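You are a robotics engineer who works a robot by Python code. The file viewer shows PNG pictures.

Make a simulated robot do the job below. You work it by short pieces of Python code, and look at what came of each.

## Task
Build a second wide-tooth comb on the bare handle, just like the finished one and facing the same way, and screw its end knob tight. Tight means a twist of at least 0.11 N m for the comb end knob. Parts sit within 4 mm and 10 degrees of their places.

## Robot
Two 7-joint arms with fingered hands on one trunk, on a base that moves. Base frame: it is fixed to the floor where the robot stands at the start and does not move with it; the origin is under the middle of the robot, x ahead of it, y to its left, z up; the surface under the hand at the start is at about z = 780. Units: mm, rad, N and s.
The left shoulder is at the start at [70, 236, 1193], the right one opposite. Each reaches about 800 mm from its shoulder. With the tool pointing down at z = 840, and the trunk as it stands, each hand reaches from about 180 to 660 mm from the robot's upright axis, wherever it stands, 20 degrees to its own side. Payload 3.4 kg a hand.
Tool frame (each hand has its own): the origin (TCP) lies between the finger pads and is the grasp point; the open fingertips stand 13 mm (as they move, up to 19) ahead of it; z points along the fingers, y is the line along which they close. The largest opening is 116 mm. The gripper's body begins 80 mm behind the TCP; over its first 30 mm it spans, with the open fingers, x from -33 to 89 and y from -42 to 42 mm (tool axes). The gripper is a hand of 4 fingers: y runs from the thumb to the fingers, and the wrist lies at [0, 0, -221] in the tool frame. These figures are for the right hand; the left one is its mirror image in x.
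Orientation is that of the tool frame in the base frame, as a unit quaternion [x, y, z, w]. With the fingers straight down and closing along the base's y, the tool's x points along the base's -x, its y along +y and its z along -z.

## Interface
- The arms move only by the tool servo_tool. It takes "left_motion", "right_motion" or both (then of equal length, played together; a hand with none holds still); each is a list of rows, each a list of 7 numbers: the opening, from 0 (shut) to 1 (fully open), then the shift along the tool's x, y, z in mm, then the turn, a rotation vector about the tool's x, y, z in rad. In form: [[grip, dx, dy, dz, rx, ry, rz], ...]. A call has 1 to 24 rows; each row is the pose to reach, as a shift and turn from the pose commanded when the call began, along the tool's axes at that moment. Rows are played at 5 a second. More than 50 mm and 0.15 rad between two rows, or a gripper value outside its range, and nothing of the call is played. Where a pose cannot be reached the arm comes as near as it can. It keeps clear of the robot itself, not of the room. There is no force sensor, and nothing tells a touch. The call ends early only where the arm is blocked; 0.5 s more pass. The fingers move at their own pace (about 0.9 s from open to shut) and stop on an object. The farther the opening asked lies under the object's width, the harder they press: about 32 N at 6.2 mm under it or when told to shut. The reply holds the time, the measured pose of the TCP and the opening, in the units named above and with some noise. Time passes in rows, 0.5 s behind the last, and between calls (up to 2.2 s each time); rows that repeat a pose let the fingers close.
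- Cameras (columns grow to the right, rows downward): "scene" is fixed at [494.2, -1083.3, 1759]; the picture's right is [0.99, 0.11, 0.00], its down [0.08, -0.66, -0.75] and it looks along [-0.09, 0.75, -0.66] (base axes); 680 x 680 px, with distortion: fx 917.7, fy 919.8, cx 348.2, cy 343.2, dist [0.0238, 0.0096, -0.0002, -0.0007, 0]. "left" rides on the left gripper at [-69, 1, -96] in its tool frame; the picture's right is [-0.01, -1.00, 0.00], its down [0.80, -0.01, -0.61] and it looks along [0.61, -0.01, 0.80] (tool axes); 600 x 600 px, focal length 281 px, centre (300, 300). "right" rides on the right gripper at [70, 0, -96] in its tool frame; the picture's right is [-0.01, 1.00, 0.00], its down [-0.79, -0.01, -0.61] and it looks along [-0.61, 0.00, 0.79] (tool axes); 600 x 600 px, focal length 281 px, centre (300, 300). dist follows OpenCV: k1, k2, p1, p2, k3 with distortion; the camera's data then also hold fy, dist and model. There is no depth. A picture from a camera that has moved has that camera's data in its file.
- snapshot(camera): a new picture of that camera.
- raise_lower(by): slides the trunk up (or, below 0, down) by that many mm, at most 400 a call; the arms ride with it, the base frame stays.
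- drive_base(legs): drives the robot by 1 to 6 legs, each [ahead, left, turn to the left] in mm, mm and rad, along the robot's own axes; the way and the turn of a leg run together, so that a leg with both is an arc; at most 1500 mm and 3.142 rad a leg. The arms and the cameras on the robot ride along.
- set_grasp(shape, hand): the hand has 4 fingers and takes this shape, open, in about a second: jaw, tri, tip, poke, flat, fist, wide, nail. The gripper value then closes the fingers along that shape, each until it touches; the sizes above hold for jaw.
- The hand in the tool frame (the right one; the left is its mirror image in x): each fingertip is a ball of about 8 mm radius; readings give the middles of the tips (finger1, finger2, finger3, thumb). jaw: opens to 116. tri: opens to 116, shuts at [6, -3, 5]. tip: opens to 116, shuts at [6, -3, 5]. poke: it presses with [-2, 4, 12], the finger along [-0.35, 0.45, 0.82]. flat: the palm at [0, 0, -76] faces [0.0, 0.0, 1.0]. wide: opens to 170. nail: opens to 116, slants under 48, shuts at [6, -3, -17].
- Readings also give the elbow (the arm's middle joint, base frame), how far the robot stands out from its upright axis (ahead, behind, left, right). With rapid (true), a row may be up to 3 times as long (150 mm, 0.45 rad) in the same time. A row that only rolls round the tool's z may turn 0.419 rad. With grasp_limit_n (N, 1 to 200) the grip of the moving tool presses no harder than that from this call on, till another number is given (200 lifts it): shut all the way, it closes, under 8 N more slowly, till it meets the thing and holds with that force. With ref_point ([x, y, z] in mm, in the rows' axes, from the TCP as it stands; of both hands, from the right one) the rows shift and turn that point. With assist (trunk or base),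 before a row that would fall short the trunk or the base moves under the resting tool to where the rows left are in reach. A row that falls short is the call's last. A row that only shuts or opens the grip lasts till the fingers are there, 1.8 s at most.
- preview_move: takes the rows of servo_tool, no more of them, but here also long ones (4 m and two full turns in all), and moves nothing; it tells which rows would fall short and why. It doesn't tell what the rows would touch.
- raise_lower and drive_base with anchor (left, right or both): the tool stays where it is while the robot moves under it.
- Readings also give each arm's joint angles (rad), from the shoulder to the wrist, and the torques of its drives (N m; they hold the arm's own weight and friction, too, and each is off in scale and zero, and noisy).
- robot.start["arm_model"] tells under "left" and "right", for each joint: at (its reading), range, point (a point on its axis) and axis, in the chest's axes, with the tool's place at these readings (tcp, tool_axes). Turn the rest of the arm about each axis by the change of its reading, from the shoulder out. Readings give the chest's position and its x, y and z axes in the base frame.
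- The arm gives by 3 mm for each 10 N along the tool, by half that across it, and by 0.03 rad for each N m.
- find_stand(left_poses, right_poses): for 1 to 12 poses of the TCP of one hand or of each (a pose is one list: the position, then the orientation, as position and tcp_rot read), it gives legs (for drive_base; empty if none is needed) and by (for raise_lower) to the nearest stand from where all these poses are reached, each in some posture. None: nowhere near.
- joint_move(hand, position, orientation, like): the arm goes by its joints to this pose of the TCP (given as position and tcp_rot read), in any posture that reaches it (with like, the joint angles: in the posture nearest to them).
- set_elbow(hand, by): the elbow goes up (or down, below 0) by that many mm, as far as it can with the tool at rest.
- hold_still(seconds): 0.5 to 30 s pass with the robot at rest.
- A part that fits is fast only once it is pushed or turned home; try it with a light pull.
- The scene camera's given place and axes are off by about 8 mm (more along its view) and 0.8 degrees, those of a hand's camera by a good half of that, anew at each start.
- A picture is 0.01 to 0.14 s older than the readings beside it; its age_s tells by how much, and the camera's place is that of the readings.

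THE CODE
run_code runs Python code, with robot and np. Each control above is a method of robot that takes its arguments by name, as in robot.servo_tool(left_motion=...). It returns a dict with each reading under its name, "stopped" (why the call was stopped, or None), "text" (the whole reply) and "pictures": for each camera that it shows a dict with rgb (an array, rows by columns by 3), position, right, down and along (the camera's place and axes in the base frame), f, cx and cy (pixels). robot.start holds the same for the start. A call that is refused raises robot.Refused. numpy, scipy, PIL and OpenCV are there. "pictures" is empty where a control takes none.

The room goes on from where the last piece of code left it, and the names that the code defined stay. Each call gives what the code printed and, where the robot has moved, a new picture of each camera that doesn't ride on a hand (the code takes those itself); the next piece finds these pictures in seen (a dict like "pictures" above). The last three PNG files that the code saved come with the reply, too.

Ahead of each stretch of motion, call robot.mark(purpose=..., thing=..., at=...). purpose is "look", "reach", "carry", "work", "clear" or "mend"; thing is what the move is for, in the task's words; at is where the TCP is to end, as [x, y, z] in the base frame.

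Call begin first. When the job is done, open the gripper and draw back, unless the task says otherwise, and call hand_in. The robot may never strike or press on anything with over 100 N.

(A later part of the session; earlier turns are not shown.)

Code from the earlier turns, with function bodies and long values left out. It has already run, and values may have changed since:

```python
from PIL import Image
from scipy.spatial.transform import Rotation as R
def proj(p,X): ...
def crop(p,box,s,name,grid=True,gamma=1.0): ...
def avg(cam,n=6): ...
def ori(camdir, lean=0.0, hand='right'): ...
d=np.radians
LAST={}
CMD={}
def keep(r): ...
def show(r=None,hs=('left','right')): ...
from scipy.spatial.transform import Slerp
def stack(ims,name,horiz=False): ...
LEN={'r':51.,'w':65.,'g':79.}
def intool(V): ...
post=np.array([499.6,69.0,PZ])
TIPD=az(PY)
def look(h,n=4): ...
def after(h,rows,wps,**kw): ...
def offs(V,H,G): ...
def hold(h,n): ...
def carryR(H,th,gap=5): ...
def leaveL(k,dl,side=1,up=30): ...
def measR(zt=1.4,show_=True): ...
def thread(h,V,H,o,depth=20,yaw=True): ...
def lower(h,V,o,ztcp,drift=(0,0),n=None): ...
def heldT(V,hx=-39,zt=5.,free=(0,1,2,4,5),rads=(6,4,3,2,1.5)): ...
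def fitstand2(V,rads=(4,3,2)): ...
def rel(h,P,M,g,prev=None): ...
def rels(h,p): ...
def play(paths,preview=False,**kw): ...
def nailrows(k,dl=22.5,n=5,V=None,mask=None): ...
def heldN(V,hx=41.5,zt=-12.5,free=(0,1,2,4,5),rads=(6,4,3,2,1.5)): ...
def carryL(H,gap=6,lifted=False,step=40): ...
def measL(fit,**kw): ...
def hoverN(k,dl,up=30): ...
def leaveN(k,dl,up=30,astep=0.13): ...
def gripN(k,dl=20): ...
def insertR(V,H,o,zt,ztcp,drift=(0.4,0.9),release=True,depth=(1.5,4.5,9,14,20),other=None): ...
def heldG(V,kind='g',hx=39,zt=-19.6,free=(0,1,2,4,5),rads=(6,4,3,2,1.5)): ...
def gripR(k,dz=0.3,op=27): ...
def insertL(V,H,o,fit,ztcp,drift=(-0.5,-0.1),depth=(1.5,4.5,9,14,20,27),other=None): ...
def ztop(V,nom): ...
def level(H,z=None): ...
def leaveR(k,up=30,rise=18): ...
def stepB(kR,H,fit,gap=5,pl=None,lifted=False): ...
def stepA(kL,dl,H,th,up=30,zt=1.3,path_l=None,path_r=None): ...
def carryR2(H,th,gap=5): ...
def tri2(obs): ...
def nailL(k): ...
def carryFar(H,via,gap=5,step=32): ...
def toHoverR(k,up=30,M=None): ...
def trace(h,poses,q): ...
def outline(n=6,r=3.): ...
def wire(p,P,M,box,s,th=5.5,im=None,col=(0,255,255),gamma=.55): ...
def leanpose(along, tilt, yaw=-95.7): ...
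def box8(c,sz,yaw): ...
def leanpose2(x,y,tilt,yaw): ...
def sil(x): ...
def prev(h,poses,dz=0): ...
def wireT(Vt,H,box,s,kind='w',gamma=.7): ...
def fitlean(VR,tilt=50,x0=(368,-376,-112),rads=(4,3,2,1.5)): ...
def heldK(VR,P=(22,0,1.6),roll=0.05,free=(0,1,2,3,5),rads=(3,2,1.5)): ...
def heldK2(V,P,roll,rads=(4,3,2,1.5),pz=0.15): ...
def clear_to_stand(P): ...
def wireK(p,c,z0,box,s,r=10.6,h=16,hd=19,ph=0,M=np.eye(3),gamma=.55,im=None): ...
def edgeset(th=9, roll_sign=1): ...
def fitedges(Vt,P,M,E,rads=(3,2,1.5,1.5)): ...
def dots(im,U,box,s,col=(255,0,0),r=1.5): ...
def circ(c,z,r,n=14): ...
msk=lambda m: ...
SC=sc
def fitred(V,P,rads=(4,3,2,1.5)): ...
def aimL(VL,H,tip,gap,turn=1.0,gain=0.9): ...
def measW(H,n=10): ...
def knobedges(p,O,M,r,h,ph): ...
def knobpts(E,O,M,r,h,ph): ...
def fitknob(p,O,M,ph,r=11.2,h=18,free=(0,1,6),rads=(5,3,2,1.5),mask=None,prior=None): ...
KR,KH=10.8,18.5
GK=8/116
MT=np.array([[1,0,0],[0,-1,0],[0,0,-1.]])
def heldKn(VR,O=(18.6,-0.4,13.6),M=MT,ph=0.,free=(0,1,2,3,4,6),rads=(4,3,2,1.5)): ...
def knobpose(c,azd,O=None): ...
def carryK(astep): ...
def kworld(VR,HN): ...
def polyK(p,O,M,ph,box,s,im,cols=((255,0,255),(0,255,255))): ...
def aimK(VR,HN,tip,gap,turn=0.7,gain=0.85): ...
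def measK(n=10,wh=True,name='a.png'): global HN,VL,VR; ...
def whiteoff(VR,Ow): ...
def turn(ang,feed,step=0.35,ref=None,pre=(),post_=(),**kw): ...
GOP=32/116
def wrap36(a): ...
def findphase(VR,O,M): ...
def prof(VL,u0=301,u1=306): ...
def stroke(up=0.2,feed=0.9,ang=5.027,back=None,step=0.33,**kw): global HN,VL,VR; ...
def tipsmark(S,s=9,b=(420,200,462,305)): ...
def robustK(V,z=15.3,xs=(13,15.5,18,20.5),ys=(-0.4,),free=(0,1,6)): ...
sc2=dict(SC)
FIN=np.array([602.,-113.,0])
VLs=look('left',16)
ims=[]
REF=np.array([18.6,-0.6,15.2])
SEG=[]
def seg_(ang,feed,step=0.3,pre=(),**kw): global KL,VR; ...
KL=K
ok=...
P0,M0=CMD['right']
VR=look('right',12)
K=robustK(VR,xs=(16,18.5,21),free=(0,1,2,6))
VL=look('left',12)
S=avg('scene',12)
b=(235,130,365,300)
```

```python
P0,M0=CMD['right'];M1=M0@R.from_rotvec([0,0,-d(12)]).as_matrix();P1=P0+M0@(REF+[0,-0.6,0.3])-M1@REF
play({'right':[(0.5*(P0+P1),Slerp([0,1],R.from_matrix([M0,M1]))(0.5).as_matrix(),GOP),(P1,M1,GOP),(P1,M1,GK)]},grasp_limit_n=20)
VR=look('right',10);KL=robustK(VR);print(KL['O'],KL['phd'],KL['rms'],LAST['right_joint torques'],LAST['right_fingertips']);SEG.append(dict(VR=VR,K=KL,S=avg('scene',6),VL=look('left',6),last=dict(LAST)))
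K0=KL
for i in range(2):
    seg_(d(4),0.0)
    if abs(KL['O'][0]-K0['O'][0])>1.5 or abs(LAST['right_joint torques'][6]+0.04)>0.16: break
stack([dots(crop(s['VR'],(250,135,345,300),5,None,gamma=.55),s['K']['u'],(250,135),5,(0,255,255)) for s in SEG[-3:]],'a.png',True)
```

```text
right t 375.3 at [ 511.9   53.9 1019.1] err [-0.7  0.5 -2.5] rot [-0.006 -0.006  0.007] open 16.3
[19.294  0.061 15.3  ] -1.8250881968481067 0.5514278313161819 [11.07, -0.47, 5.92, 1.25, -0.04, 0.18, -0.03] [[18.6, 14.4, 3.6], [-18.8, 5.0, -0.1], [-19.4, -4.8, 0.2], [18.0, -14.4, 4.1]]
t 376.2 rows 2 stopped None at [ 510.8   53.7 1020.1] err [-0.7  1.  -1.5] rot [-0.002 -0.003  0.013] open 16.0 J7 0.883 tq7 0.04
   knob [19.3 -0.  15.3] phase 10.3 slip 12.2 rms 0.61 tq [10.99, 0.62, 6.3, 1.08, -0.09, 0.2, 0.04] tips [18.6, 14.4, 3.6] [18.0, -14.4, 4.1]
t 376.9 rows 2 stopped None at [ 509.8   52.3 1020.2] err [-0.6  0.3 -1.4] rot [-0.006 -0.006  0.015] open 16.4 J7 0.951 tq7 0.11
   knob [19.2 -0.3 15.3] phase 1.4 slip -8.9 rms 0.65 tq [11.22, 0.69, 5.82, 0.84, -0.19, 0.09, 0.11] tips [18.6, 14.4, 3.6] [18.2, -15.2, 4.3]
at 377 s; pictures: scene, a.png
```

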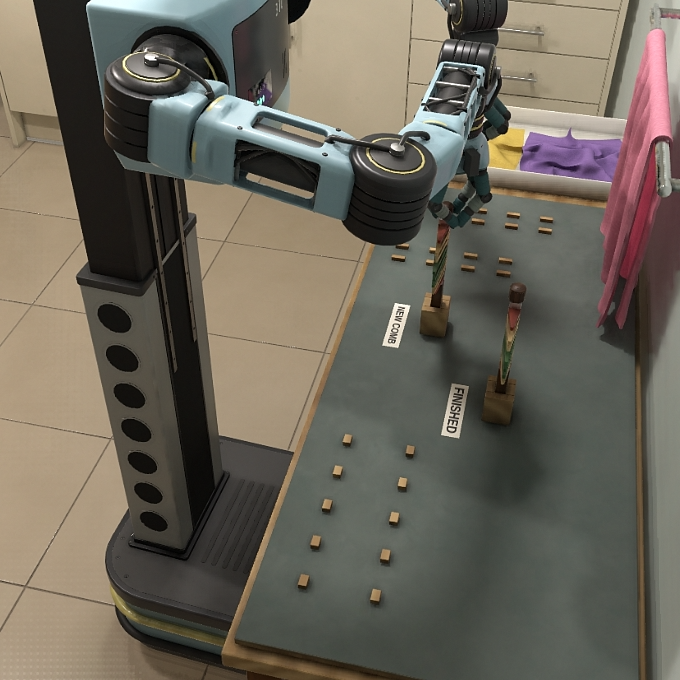

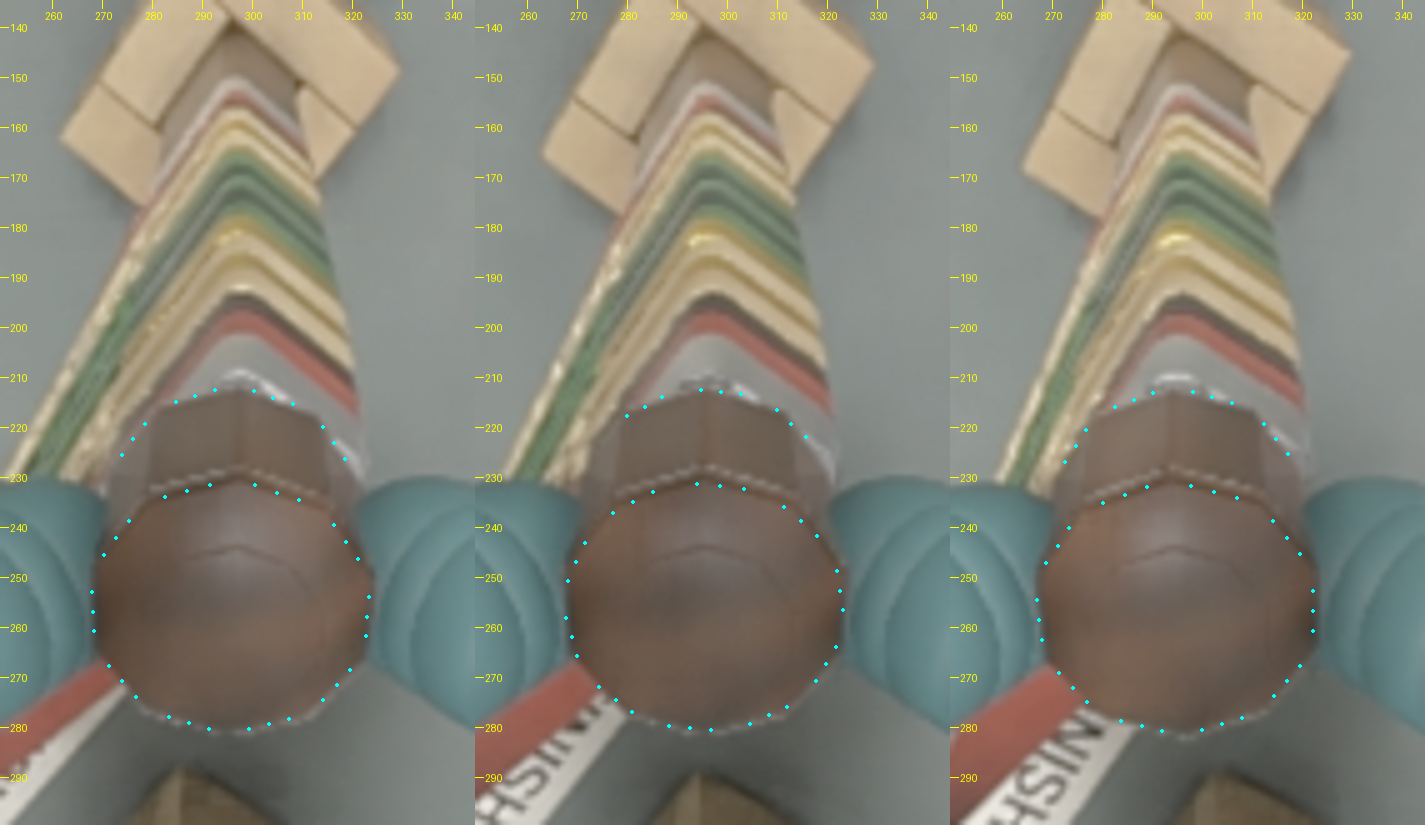

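```python
def phaseK(V,K0):
    c=[fitknob(intool(V),K0['O'],MT,d(p),KR,KH,free=(0,1,6),rads=(3,2,1.5),prior=(.02,.02,.01)) for p in(-6,-2,2,6,10)]
    return [(round(float(np.degrees(k['ph'])),1),round(k['rms'],2)) for k in c]
r=turn(d(5),0.0,0.3,rapid=True);T=[r['right_joint torques']]
for i in range(2): T.append(keep(robot.hold_still(seconds=0.5))['right_joint torques'])
print(np.array(T));VR=look('right',12);K=robustK(VR);print(K['O'],phaseK(VR,K))
SEG.append(dict(VR=VR,K=K,S=avg('scene',8),VL=look('left',8),last=dict(LAST)))
stack([crop(s['VR'],(235,125,345,320),4.5,None,gamma=.55) for s in (SEG[-4],SEG[-2],SEG[-1])],'a.png',True)
```

```text
t 377.6 rows 2 stopped None at [ 508.    51.4 1020. ] err [-0.9  0.1 -1.6] rot [-0.002 -0.003  0.015] open 16.4 J7 1.042 tq7 0.15
[[11.25  0.34  6.09  0.67 -0.21  0.41  0.15]
 [11.47 -0.19  6.07  0.81 -0.21  0.37  0.04]
 [11.68  0.06  6.2   0.68 -0.23  0.34  0.08]]
[18.888 -0.279 15.3  ] [(4.0, 0.48), (4.0, 0.55), (4.3, 0.5), (3.1, 0.56), (3.1, 0.56)]
at 379 s; pictures: scene, a.png
```

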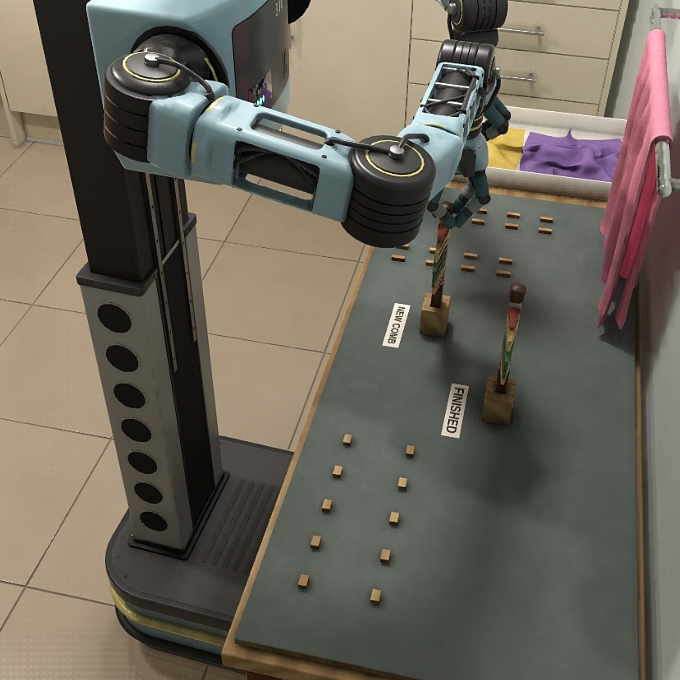

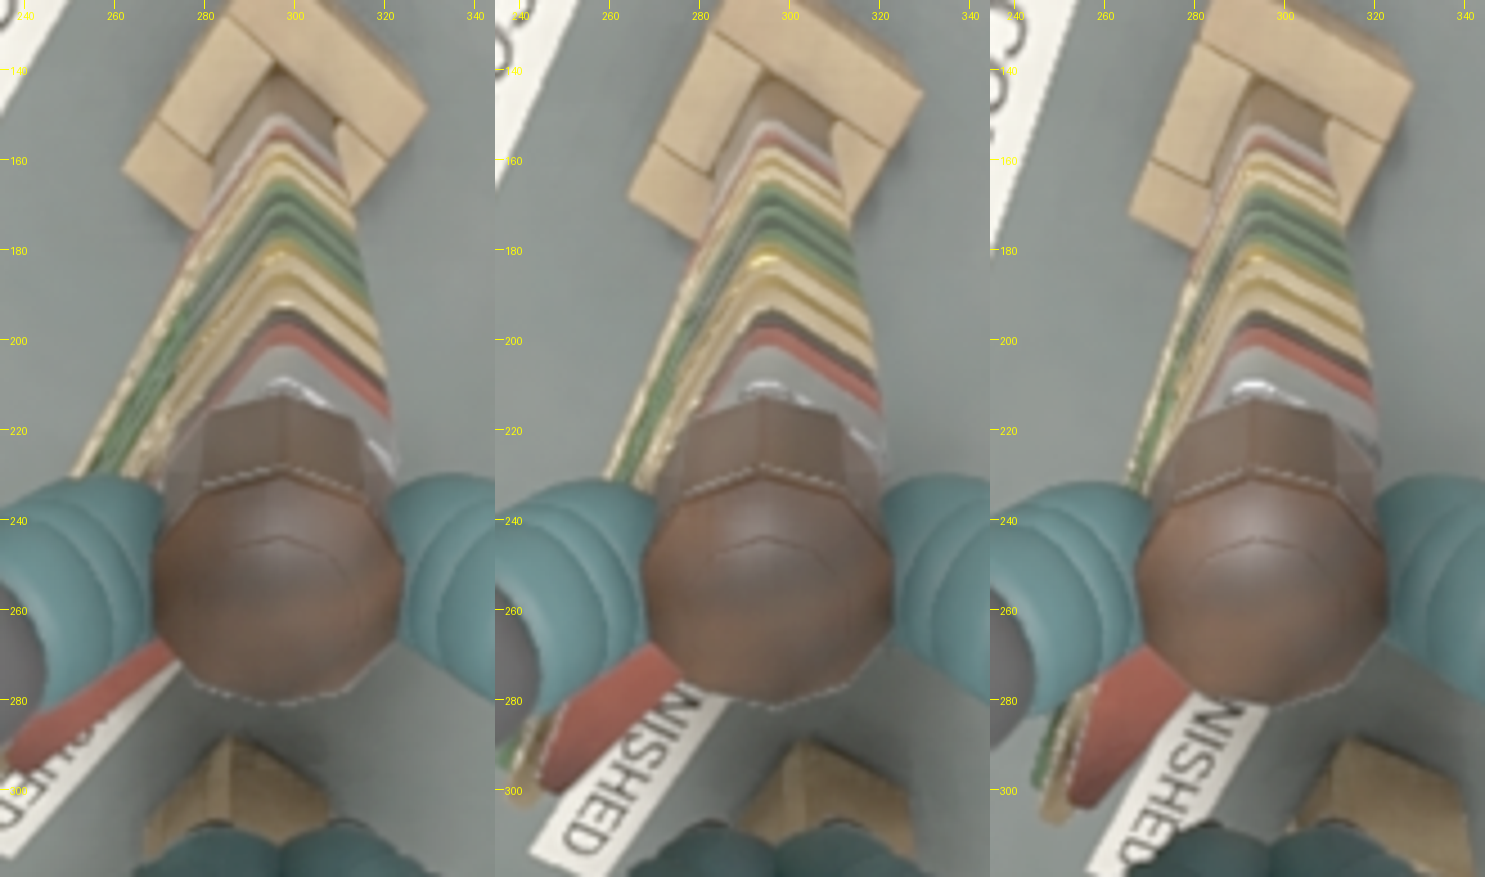

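```python
def vertex(V):
    """phase of the knob from the vertical edges of its near faces (degrees) and its place"""
    K=robustK(V,xs=(16.5,19,21.5));c=[fitknob(intool(V),K['O'],MT,d(p),KR,KH,free=(0,1,6),rads=(2.5,1.5,1.5),prior=(.02,.02,.01)) for p in range(-18,18,4)]
    K=min(c,key=lambda k:k['rms']);K['phd']=wrap36(np.degrees(K['ph']));return K
K=vertex(VR);Ks=K;print(K['O'],K['phd']);n0=len(SEG)
for i in range(3):
    r=turn(d(10),0.02,0.3,rapid=True);VR=look('right',10);K=vertex(VR);print('  ',K['O'].round(1),'phase %.1f rms %.2f'%(K['phd'],K['rms']),r['right_joint torques'])
    SEG.append(dict(VR=VR,K=K,S=avg('scene',6),VL=look('left',6),last=dict(LAST)))
    if r['right_joint torques'][6]>0.17 or abs(K['O'][0]-Ks['O'][0])>1.2 or abs(wrap36(K['phd']-Ks['phd']))>5: break
stack([crop(s['VR'],(235,125,345,320),4,None,gamma=.55) for s in SEG[n0-1:]],'a.png',True)
```

```text
[18.905 -0.247 15.3  ] 4.497536189100195
t 379.6 rows 2 stopped None at [ 504.4   50.5 1020. ] err [-1.4  0.1 -1.6] rot [-0.007 -0.002  0.017] open 16.4 J7 1.222 tq7 0.11
   [18.8 -0.2 15.3] phase 4.3 rms 0.38 [11.51, 0.22, 6.01, 0.4, -0.08, 0.27, 0.11]
t 380.7 rows 2 stopped None at [ 501.2   48.3 1019.4] err [-1.4 -1.6 -2.2] rot [-0.004 -0.001  0.009] open 15.0 J7 1.408 tq7 -0.03
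   [17.6 -0.3 15.3] phase -14.6 rms 0.72 [11.08, -1.38, 6.43, 1.66, 0.09, 1.41, -0.03]
at 381 s; pictures: scene, a.png
```

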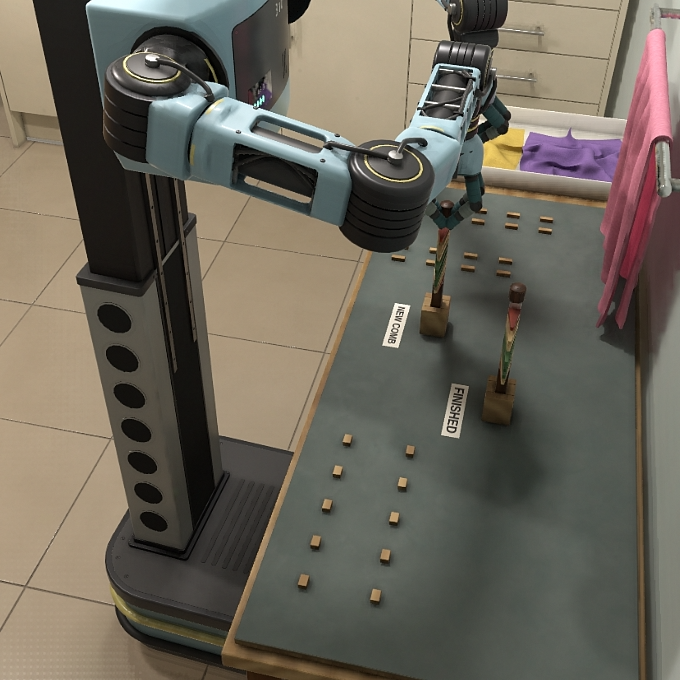

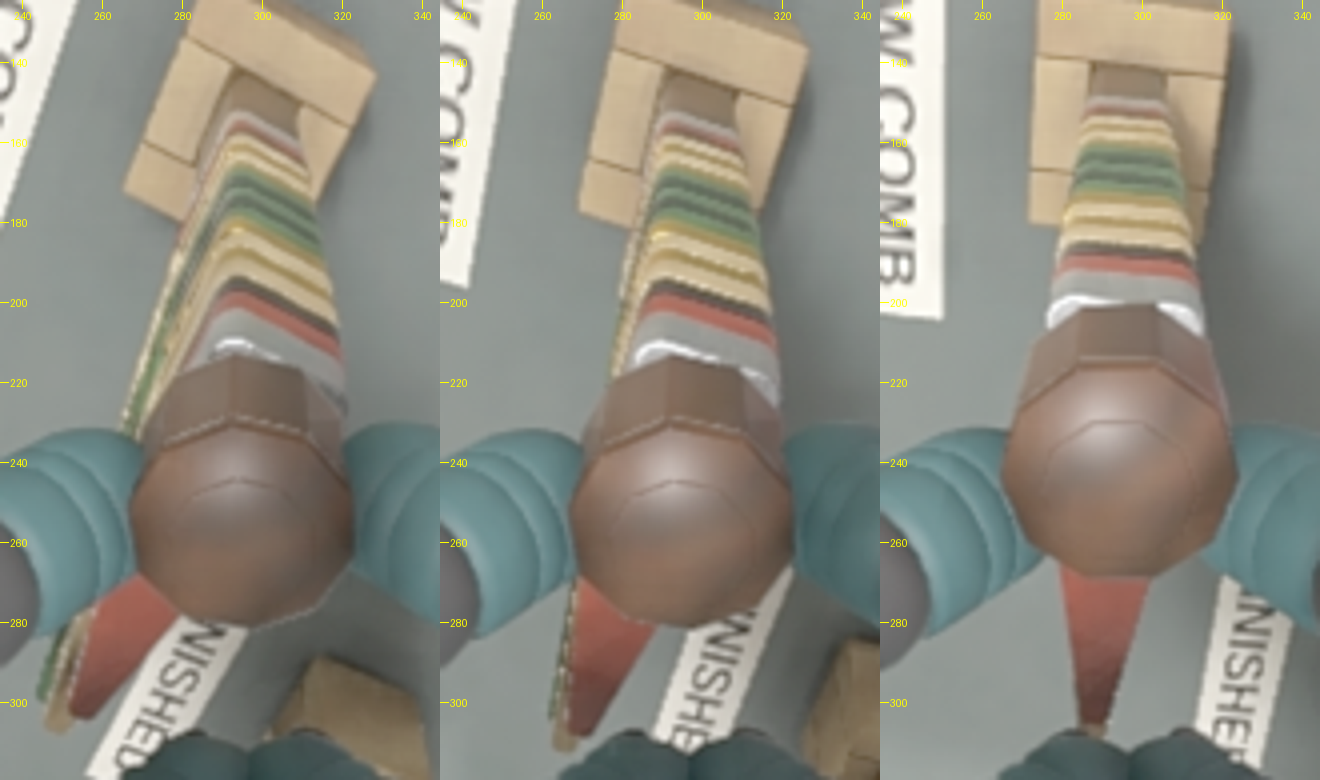

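```python
turn(d(14),0.0,0.3,pre=(GOP,),rapid=True)
VR=look('right',12);K=vertex(VR);print(K['O'],K['phd'],K['rms'],LAST['right_fingertips'],LAST['right_joint torques'])
Kz=fitknob(intool(VR),K['O'],MT,K['ph'],KR,KH,free=(0,1,2,6),rads=(2,1.5),prior=(.02,.02,.05,.02));print(Kz['O'],np.degrees(Kz['ph']),Kz['rms'])
b=(235,125,365,320);stack([dots(crop(VR,b,5,None,gamma=.55),K['u'],b,5,(0,255,255)),crop(look('left',10),(275,300,325,490),5,None,gamma=.6)],'a.png',True)
```

```text
t 382.4 rows 3 stopped None at [ 496.5   50.5 1021.2] err [-1.6  0.2 -0.4] rot [-0.006  0.001  0.008] open 31.8 J7 1.672 tq7 0.03
[17.874 -1.184 15.3  ] -3.0587804120002478 0.33496002641351774 [[18.5, 23.9, 4.6], [-18.9, 24.0, 4.8], [-18.8, -23.4, 3.9], [18.9, -23.9, 4.6]] [10.12, -0.85, 5.1, 0.93, 0.01, 0.03, 0.03]
[17.974 -1.156 15.048] -3.0235711159902046 0.36599257118139317
at 382 s; pictures: scene, a.png
```

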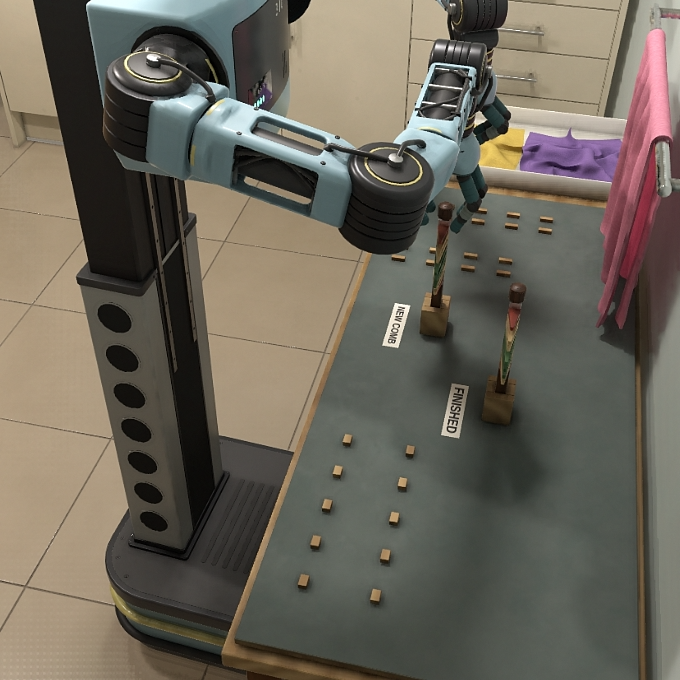

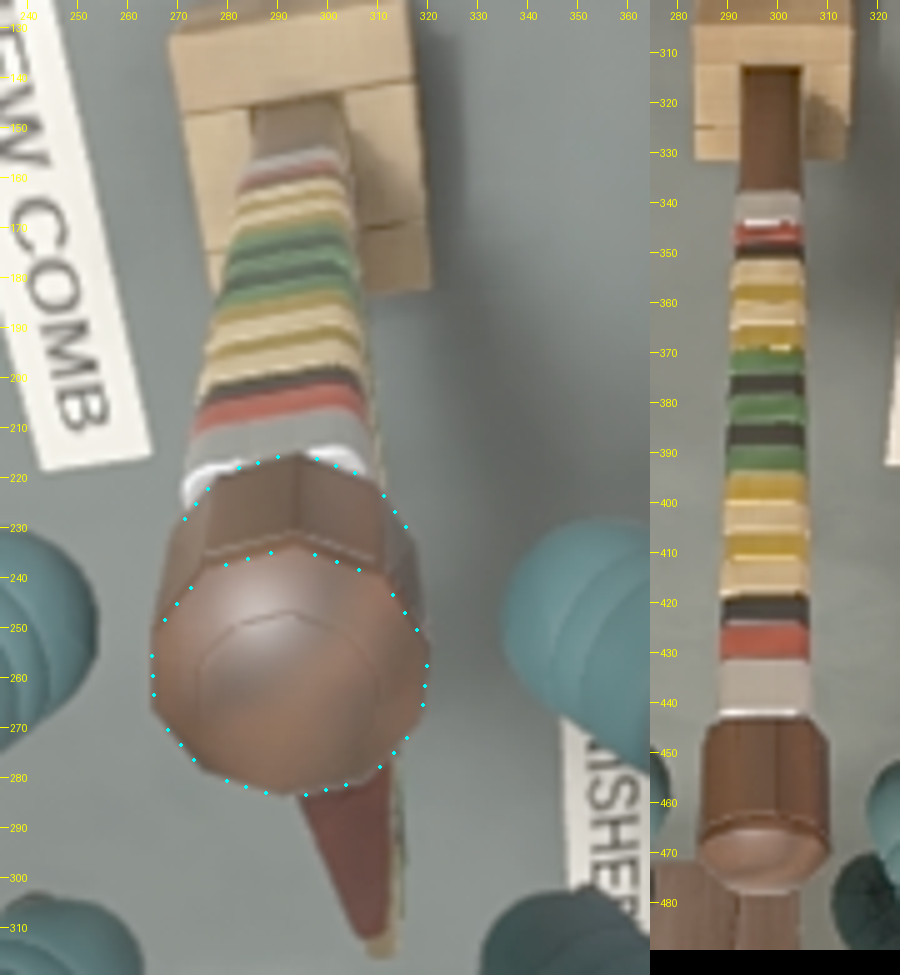

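```python
P0,M0=CMD['right'];P1=P0+M0@[0,-0.5,0.3]
play({'right':[(P1,M0,GOP),(P1,M0,0.0)]},grasp_limit_n=32)
VR=look('right',10);Ks=vertex(VR);print(Ks['O'],Ks['phd'],Ks['rms'],LAST['right_joint torques'],LAST['right_fingertips']);n0=len(SEG);SEG.append(dict(VR=VR,K=Ks,last=dict(LAST)))
REF=np.array([18.3,-0.4,15.2]);TQ=[]
if abs(Ks['O'][0]-18.2)<1.5 and Ks['rms']<0.62:
  for a in(7,6,6,6):
    r=turn(d(a),0.0,0.3,rapid=True);VR=look('right',10);K=vertex(VR);TQ.append(r['right_joint torques'][6]);print('  ',K['O'].round(1),'phase %.1f rms %.2f'%(K['phd'],K['rms']),r['right_joint torques'])
    SEG.append(dict(VR=VR,K=K,last=dict(LAST)))
    if TQ[-1]>0.185 or abs(K['O'][0]-Ks['O'][0])>1.0 or wrap36(K['phd'])>6.5 or K['rms']>0.62: break
stack([crop(s['VR'],(245,125,345,320),3.8,None,gamma=.55) for s in SEG[n0:]],'a.png',True)
```

```text
right t 383.8 at [ 498.3   50.8 1020.2] err [ 0.7  0.4 -1.1] rot [-0.006 -0.002  0.008] open 15.5
[17.618 -0.221 15.3  ] -3.0490313880133364 0.3975451826779634 [10.66, -1.08, 5.4, 1.39, 0.04, 0.09, -0.03] [[19.3, 18.3, 5.9], [-18.9, 9.2, 5.2], [-18.6, -12.5, 4.3], [18.4, -17.7, 4.5]]
t 384.9 rows 2 stopped None at [ 493.8   51.6 1019.2] err [-1.6  0.6 -2.1] rot [-0.002 -0.004  0.009] open 13.1 J7 1.801 tq7 -0.04
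   [17.7 -1.  15.3] phase 2.3 rms 0.52 [10.91, -0.36, 5.55, 1.83, 0.0, 0.23, -0.04]
t 385.7 rows 2 stopped None at [ 492.6   52.5 1019.6] err [-1.1  0.8 -1.7] rot [-0.001 -0.003  0.013] open 13.2 J7 1.906 tq7 -0.01
   [17.5 -0.7 15.3] phase 6.7 rms 0.41 [10.26, -0.12, 5.8, 1.65, 0.15, -0.05, -0.01]
at 386 s; pictures: scene, a.png
```

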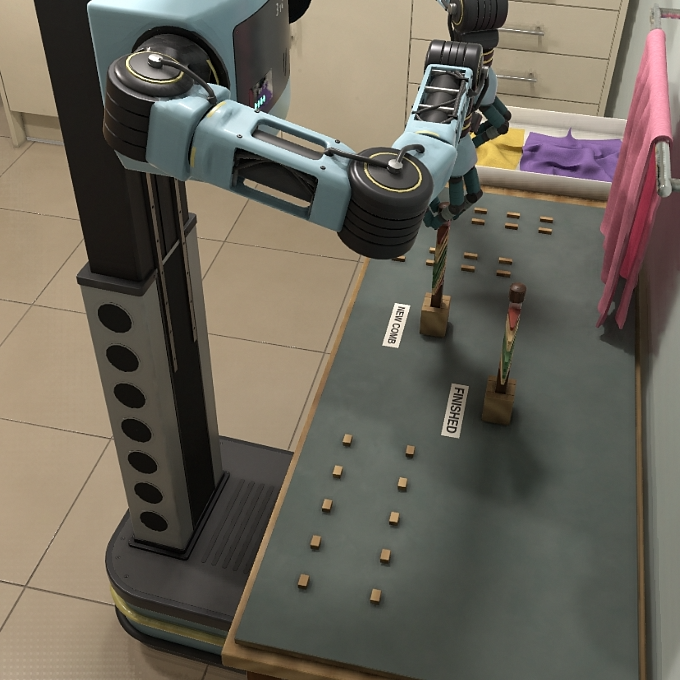

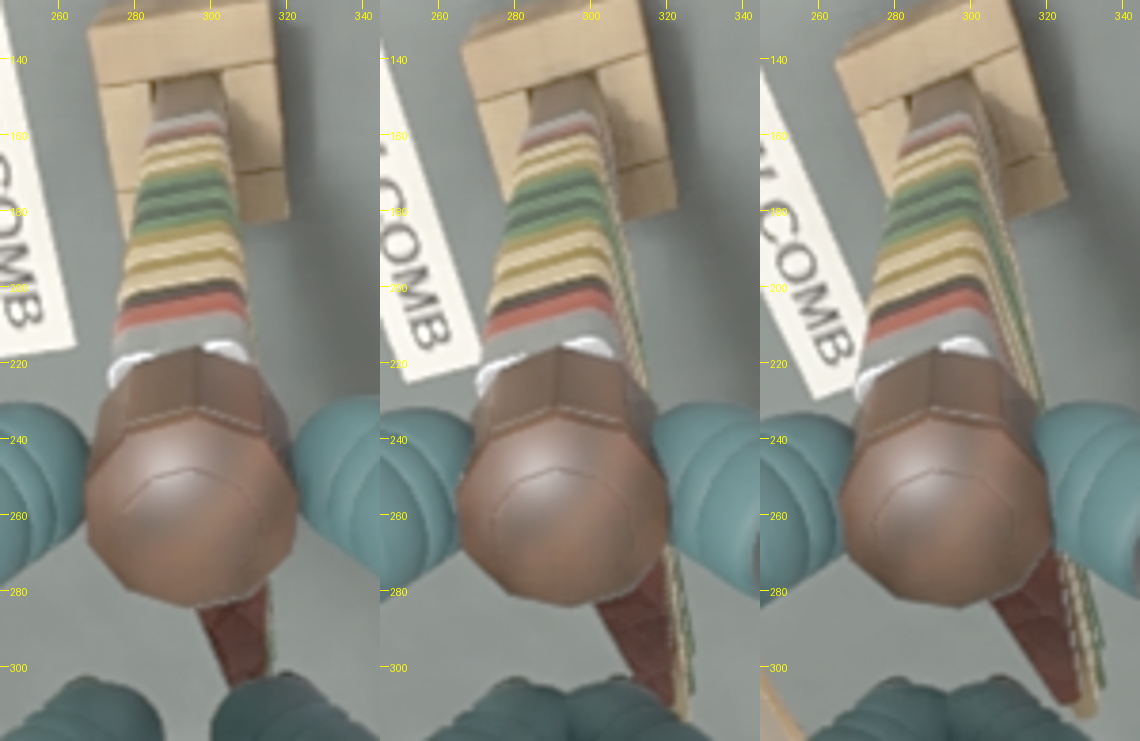

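```python
for s in SEG[3:]:
    L=s['last'];print(L['t'],L['right_opening'],L['right_fingertips'],L['right_joint torques'][4:],s['K']['O'].round(1),round(s['K']['phd'],1))
print(LAST['text'][:1500])
VR=look('right',12);VL=look('left',12)
stack([stack([crop(x,(215,205,375,345),4,None,gamma=.6) for x in (SEG[6]['VR'],SEG[n0]['VR'],VR)],None,True),stack([crop(SEG[6]['VL'],(245,415,355,510),6,None,gamma=.6),crop(VL,(245,415,355,510),6,None,gamma=.6)],None,True)],'a.png')
```

```text
375.3 16.3 [[18.6, 14.4, 3.6], [-18.8, 5.0, -0.1], [-19.4, -4.8, 0.2], [18.0, -14.4, 4.1]] [-0.04, 0.18, -0.03] [19.3  0.1 15.3] -1.8
376.2 16.0 [[18.6, 14.4, 3.6], [-18.8, 5.0, -0.1], [-19.4, -4.8, 0.2], [18.0, -14.4, 4.1]] [-0.09, 0.2, 0.04] [19.3 -0.  15.3] 10.3
376.9 16.4 [[18.6, 14.4, 3.6], [-18.8, 5.0, -0.1], [-19.4, -4.8, 0.2], [18.2, -15.2, 4.3]] [-0.19, 0.09, 0.11] [19.2 -0.3 15.3] 1.4
378.6 16.4 [[18.6, 14.4, 3.6], [-18.8, 5.0, -0.1], [-19.4, -4.8, 0.2], [18.2, -15.2, 4.3]] [-0.23, 0.34, 0.08] [18.9 -0.3 15.3] 2.9
379.6 16.4 [[18.6, 14.4, 3.6], [-18.8, 5.0, -0.1], [-19.4, -4.8, 0.2], [18.2, -15.2, 4.3]] [-0.08, 0.27, 0.11] [18.8 -0.2 15.3] 4.3
380.7 15.0 [[18.9, 13.6, 3.4], [-18.8, 5.0, -0.1], [-19.4, -4.8, 0.2], [18.3, -14.1, 3.6]] [0.09, 1.41, -0.03] [17.6 -0.3 15.3] -14.6
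383.8 15.5 [[19.3, 18.3, 5.9], [-18.9, 9.2, 5.2], [-18.6, -12.5, 4.3], [18.4, -17.7, 4.5]] [0.04, 0.09, -0.03] [17.6 -0.2 15.3] -3.0
384.9 13.1 [[18.2, 14.4, 4.3], [-18.4, 2.9, 4.2], [-18.5, -6.1, 3.7], [18.7, -14.7, 2.8]] [0.0, 0.23, -0.04] [17.7 -1.  15.3] 2.3
385.7 13.2 [[18.2, 14.4, 4.3], [-18.4, 2.9, 4.2], [-18.5, -6.1, 3.7], [17.9, -14.7, 2.9]] [0.15, -0.05, -0.01] [17.5 -0.7 15.3] 6.7
t: 385.7
left_position: [517.9, 246.8, 1025.4]
left_tcp_rot: [-0.674, 0.738, 0.002, -0.001]
left_opening: 27.0
left_shape: nail
left_fingertips: [[-19.6, 20.8, -18.2], [18.6, 20.2, -18.3], [18.6, -21.3, -17.9], [-18.9, -20.9, -18.1]]
left_joint angles: [1.183, 1.307, -1.29, 2.327, -1.707, 1.571, 1.061]
left_joint torques: [7.58, 2.98, 4.61, 1.61, -0.16, -0.05, 0.06]
left_elbow: [365.4, 512.1, 1253.7]
right_position: [492.6, 52.5, 1019.6]
right_tcp_rot: [0.845, 0.535, 0.001, 0.001]
right_opening: 13.2
right_shape: tip
right_fingertips: [[18.2, 14.4, 4.3], [-18.4, 2.9, 4.2], [-18.5, -6.1, 3.7], [17.9, -14.7, 2.9]]
right_joint angles: [1.333, 0.15, -1.491, 1.782, 1.344, -1.66, 1.906]
right_joint torques: [10.26, -0.12, 5.8, 1.65, 0.15, -0.05, -0.01]
right_elbow: [428.7, -248.0, 1219.4]
right joints allow a turn about the tool's z of: [1.222, -4.887]
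trunk travel left (down, up): [-790.0, 150.0]
robot x, y, heading: [132.1, 51.0, -0.147]
stands out: [428.0, 263.0, 561.0, 303.0]
chest position: [133.8, 49.3, 1282.7]
chest axes: [[0.989, -0.1481, -0.0029], [0.1481, 0.989, -0.0015], [0.0031, 0.001, 1.0]]
at 386 s; pictures: a.png
```

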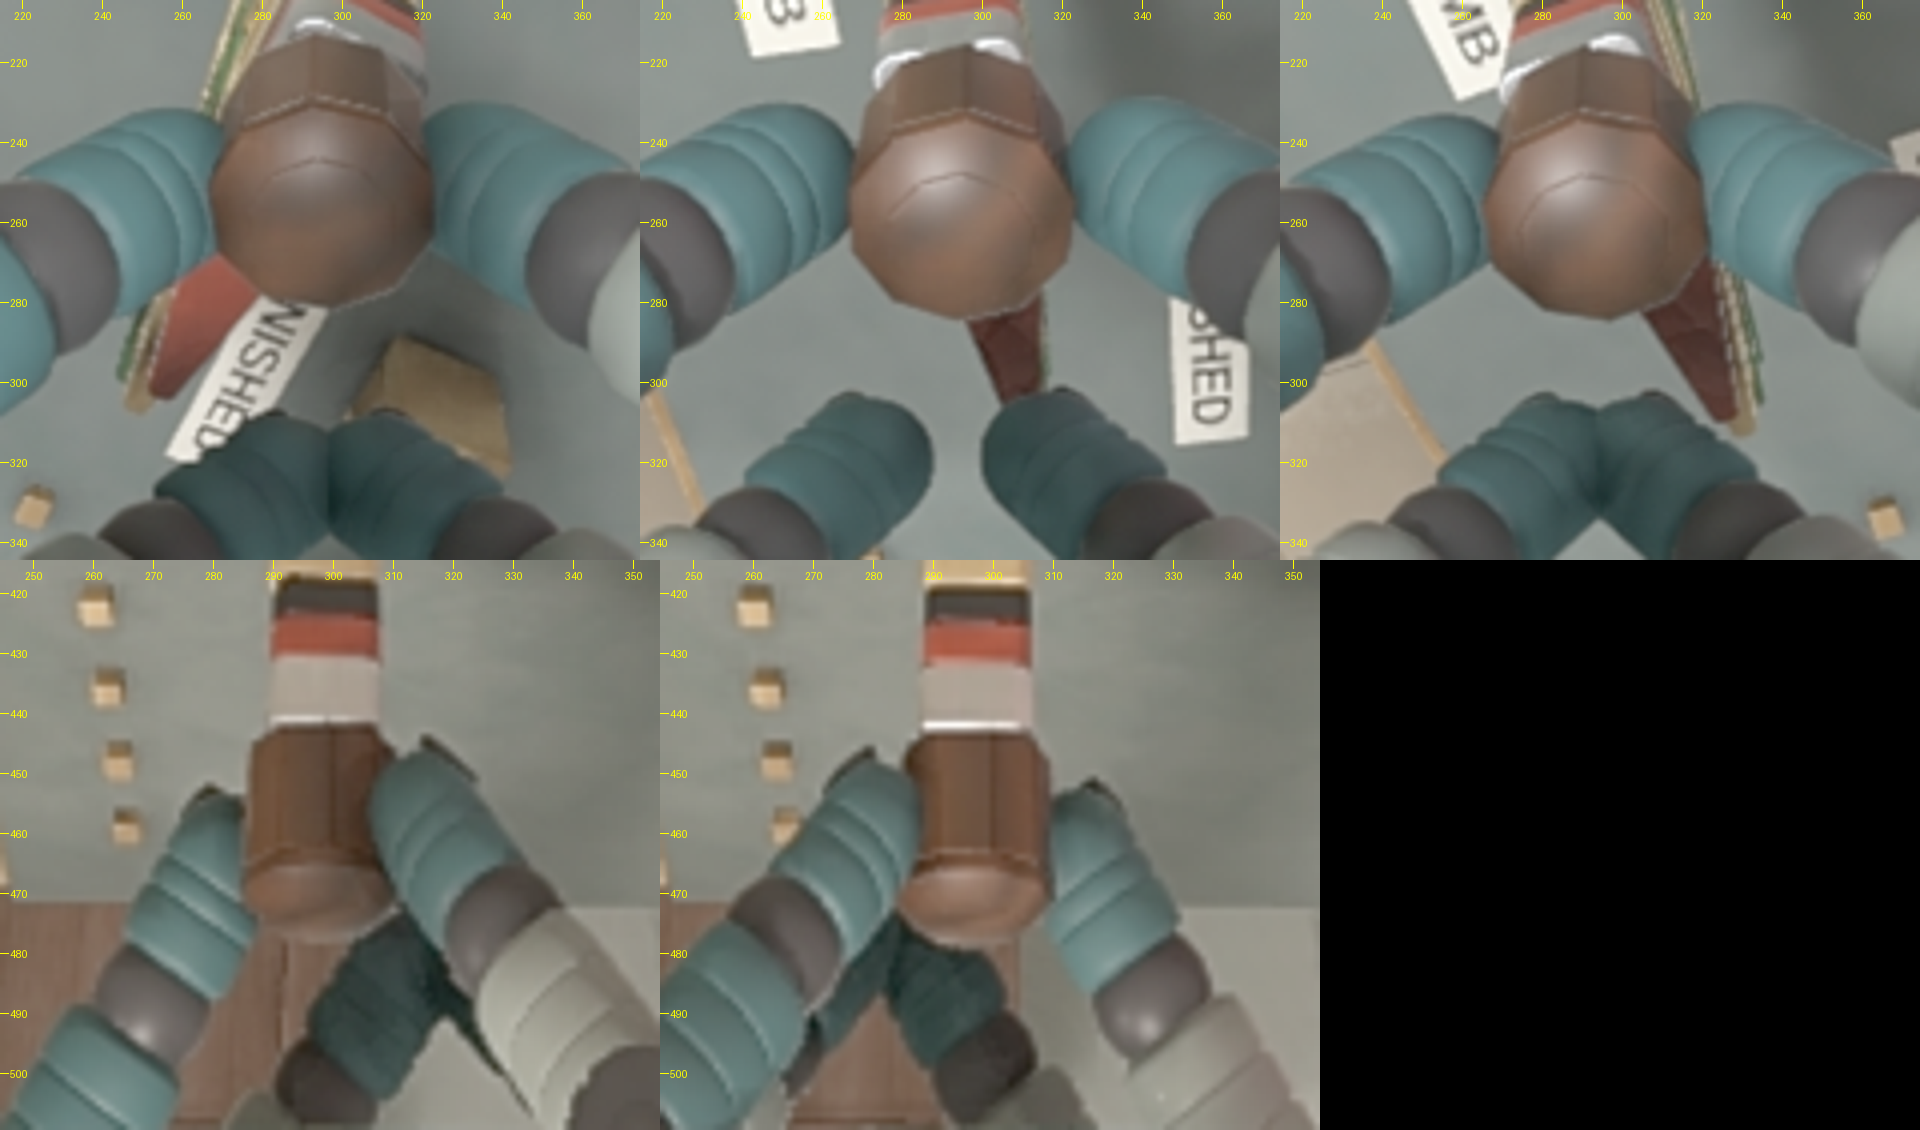

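```python
n0=len(SEG)-1;Ks=SEG[-1]['K']
for a in(5,5,5,5):
    r=turn(d(a),0.0,0.3,rapid=True);VR=look('right',10);K=vertex(VR);TQ.append(r['right_joint torques'][6]);print('  ',K['O'].round(1),'phase %.1f rms %.2f'%(K['phd'],K['rms']),r['right_joint torques'],r['right_fingertips'])
    SEG.append(dict(VR=VR,K=K,last=dict(LAST)))
    if TQ[-1]>0.185 or abs(K['O'][0]-Ks['O'][0])>1.0 or not 0<wrap36(K['phd'])<12.5 or K['rms']>0.62: break
stack([crop(s['VR'],(245,125,345,320),3.8,None,gamma=.55) for s in SEG[n0:]],'a.png',True)
```

```text
t 386.7 rows 2 stopped None at [ 491.5   52.7 1020.4] err [-0.7  0.3 -0.9] rot [-0.007 -0.004  0.014] open 13.1 J7 1.995 tq7 0.1
   [17.2 -0.6 15.3] phase 12.1 rms 0.39 [10.57, -0.33, 5.39, 2.18, 0.17, 0.1, 0.1] [[18.2, 14.4, 4.3], [-18.4, 2.9, 4.2], [-18.5, -6.1, 3.7], [17.9, -14.7, 2.9]]
t 387.6 rows 2 stopped None at [ 489.4   53.8 1020. ] err [-1.5  0.5 -1.3] rot [-0.005 -0.003  0.019] open 13.1 J7 2.086 tq7 0.23
   [17.6 -0.7 15.3] phase 14.8 rms 0.37 [10.48, -0.99, 5.55, 1.77, 0.24, 0.23, 0.23] [[18.2, 14.4, 4.3], [-18.4, 2.9, 4.2], [-18.5, -6.1, 3.7], [17.9, -14.7, 2.9]]
at 388 s; pictures: scene, a.png
```

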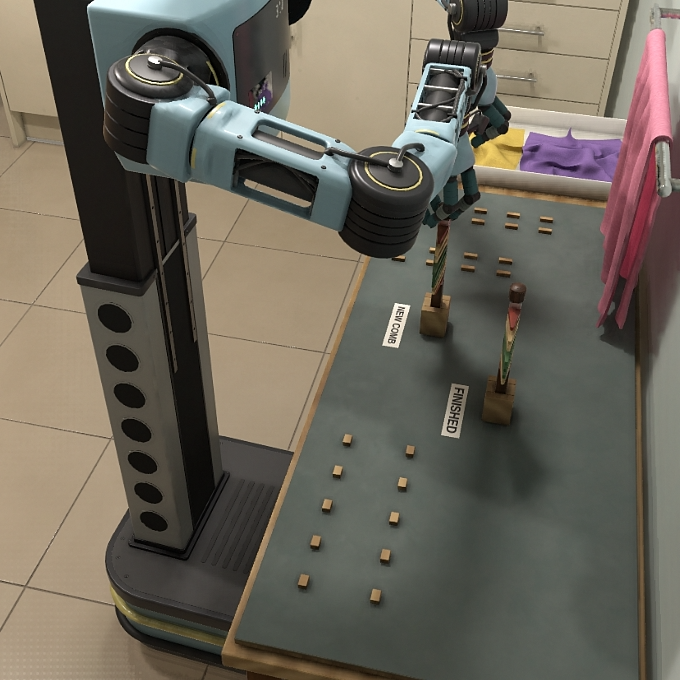

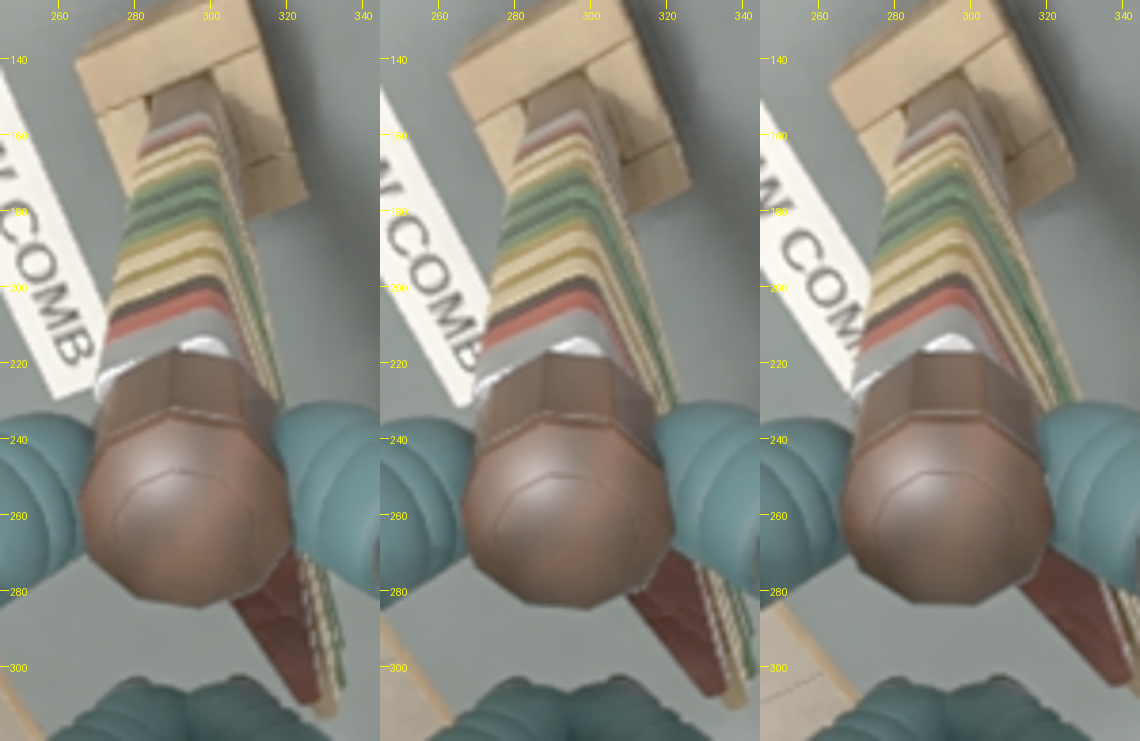

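```python
P0,M0=CMD['right'];Pe=np.array([425.,-95.,1085.]);Me=ori(d(100),0);GF=45/116
robot.mark(purpose='clear',thing='end knob',at=[float(v) for v in Pe])
rows=after('right',[(P0,M0,GF)],[(P0+[0,0,50],M0,GF),(Pe,Me,GF)],step=24,astep=0.1,blend=18)
if play({'right':rows},preview=True): play({'right':rows})
S=avg('scene',20);sc2=dict(SC);sc2['rgb']=S['rgb'];ims=[]
for c,b in((np.r_[post[:2],0],(414,195,462,340)),(FIN,(480,277,532,428))):
    im=crop(sc2,b,7,None,gamma=.7)
    dots(im,proj(sc2,[c+[0,0,z]+L*TIPD for z,L in((994,LEN['r']),(982.5,LEN['w']),(970.5,LEN['w']),(958.5,LEN['g']),(935.5,LEN['g']),(911.5,LEN['w']))]),b,7,(0,255,0),1.5);ims.append(im)
VL=look('left',16);ims+=[crop(VL,(272,295,322,490),5.4,None,gamma=.6),crop(VL,(352,375,412,520),7,None,gamma=.6)]
stack(ims,'a.png',True);VR=look('right',12);Image.fromarray(VR['rgb']).resize((1200,1200),Image.BICUBIC).save('b.png')
```

```text
every row is in reach
right t 391.5 at [ 422.4  -96.1 1084.3] err [-2.6 -1.1 -0.7] rot [-0.003 -0.     0.007] open 45.6
at 392 s; pictures: scene, a.png, b.png
```

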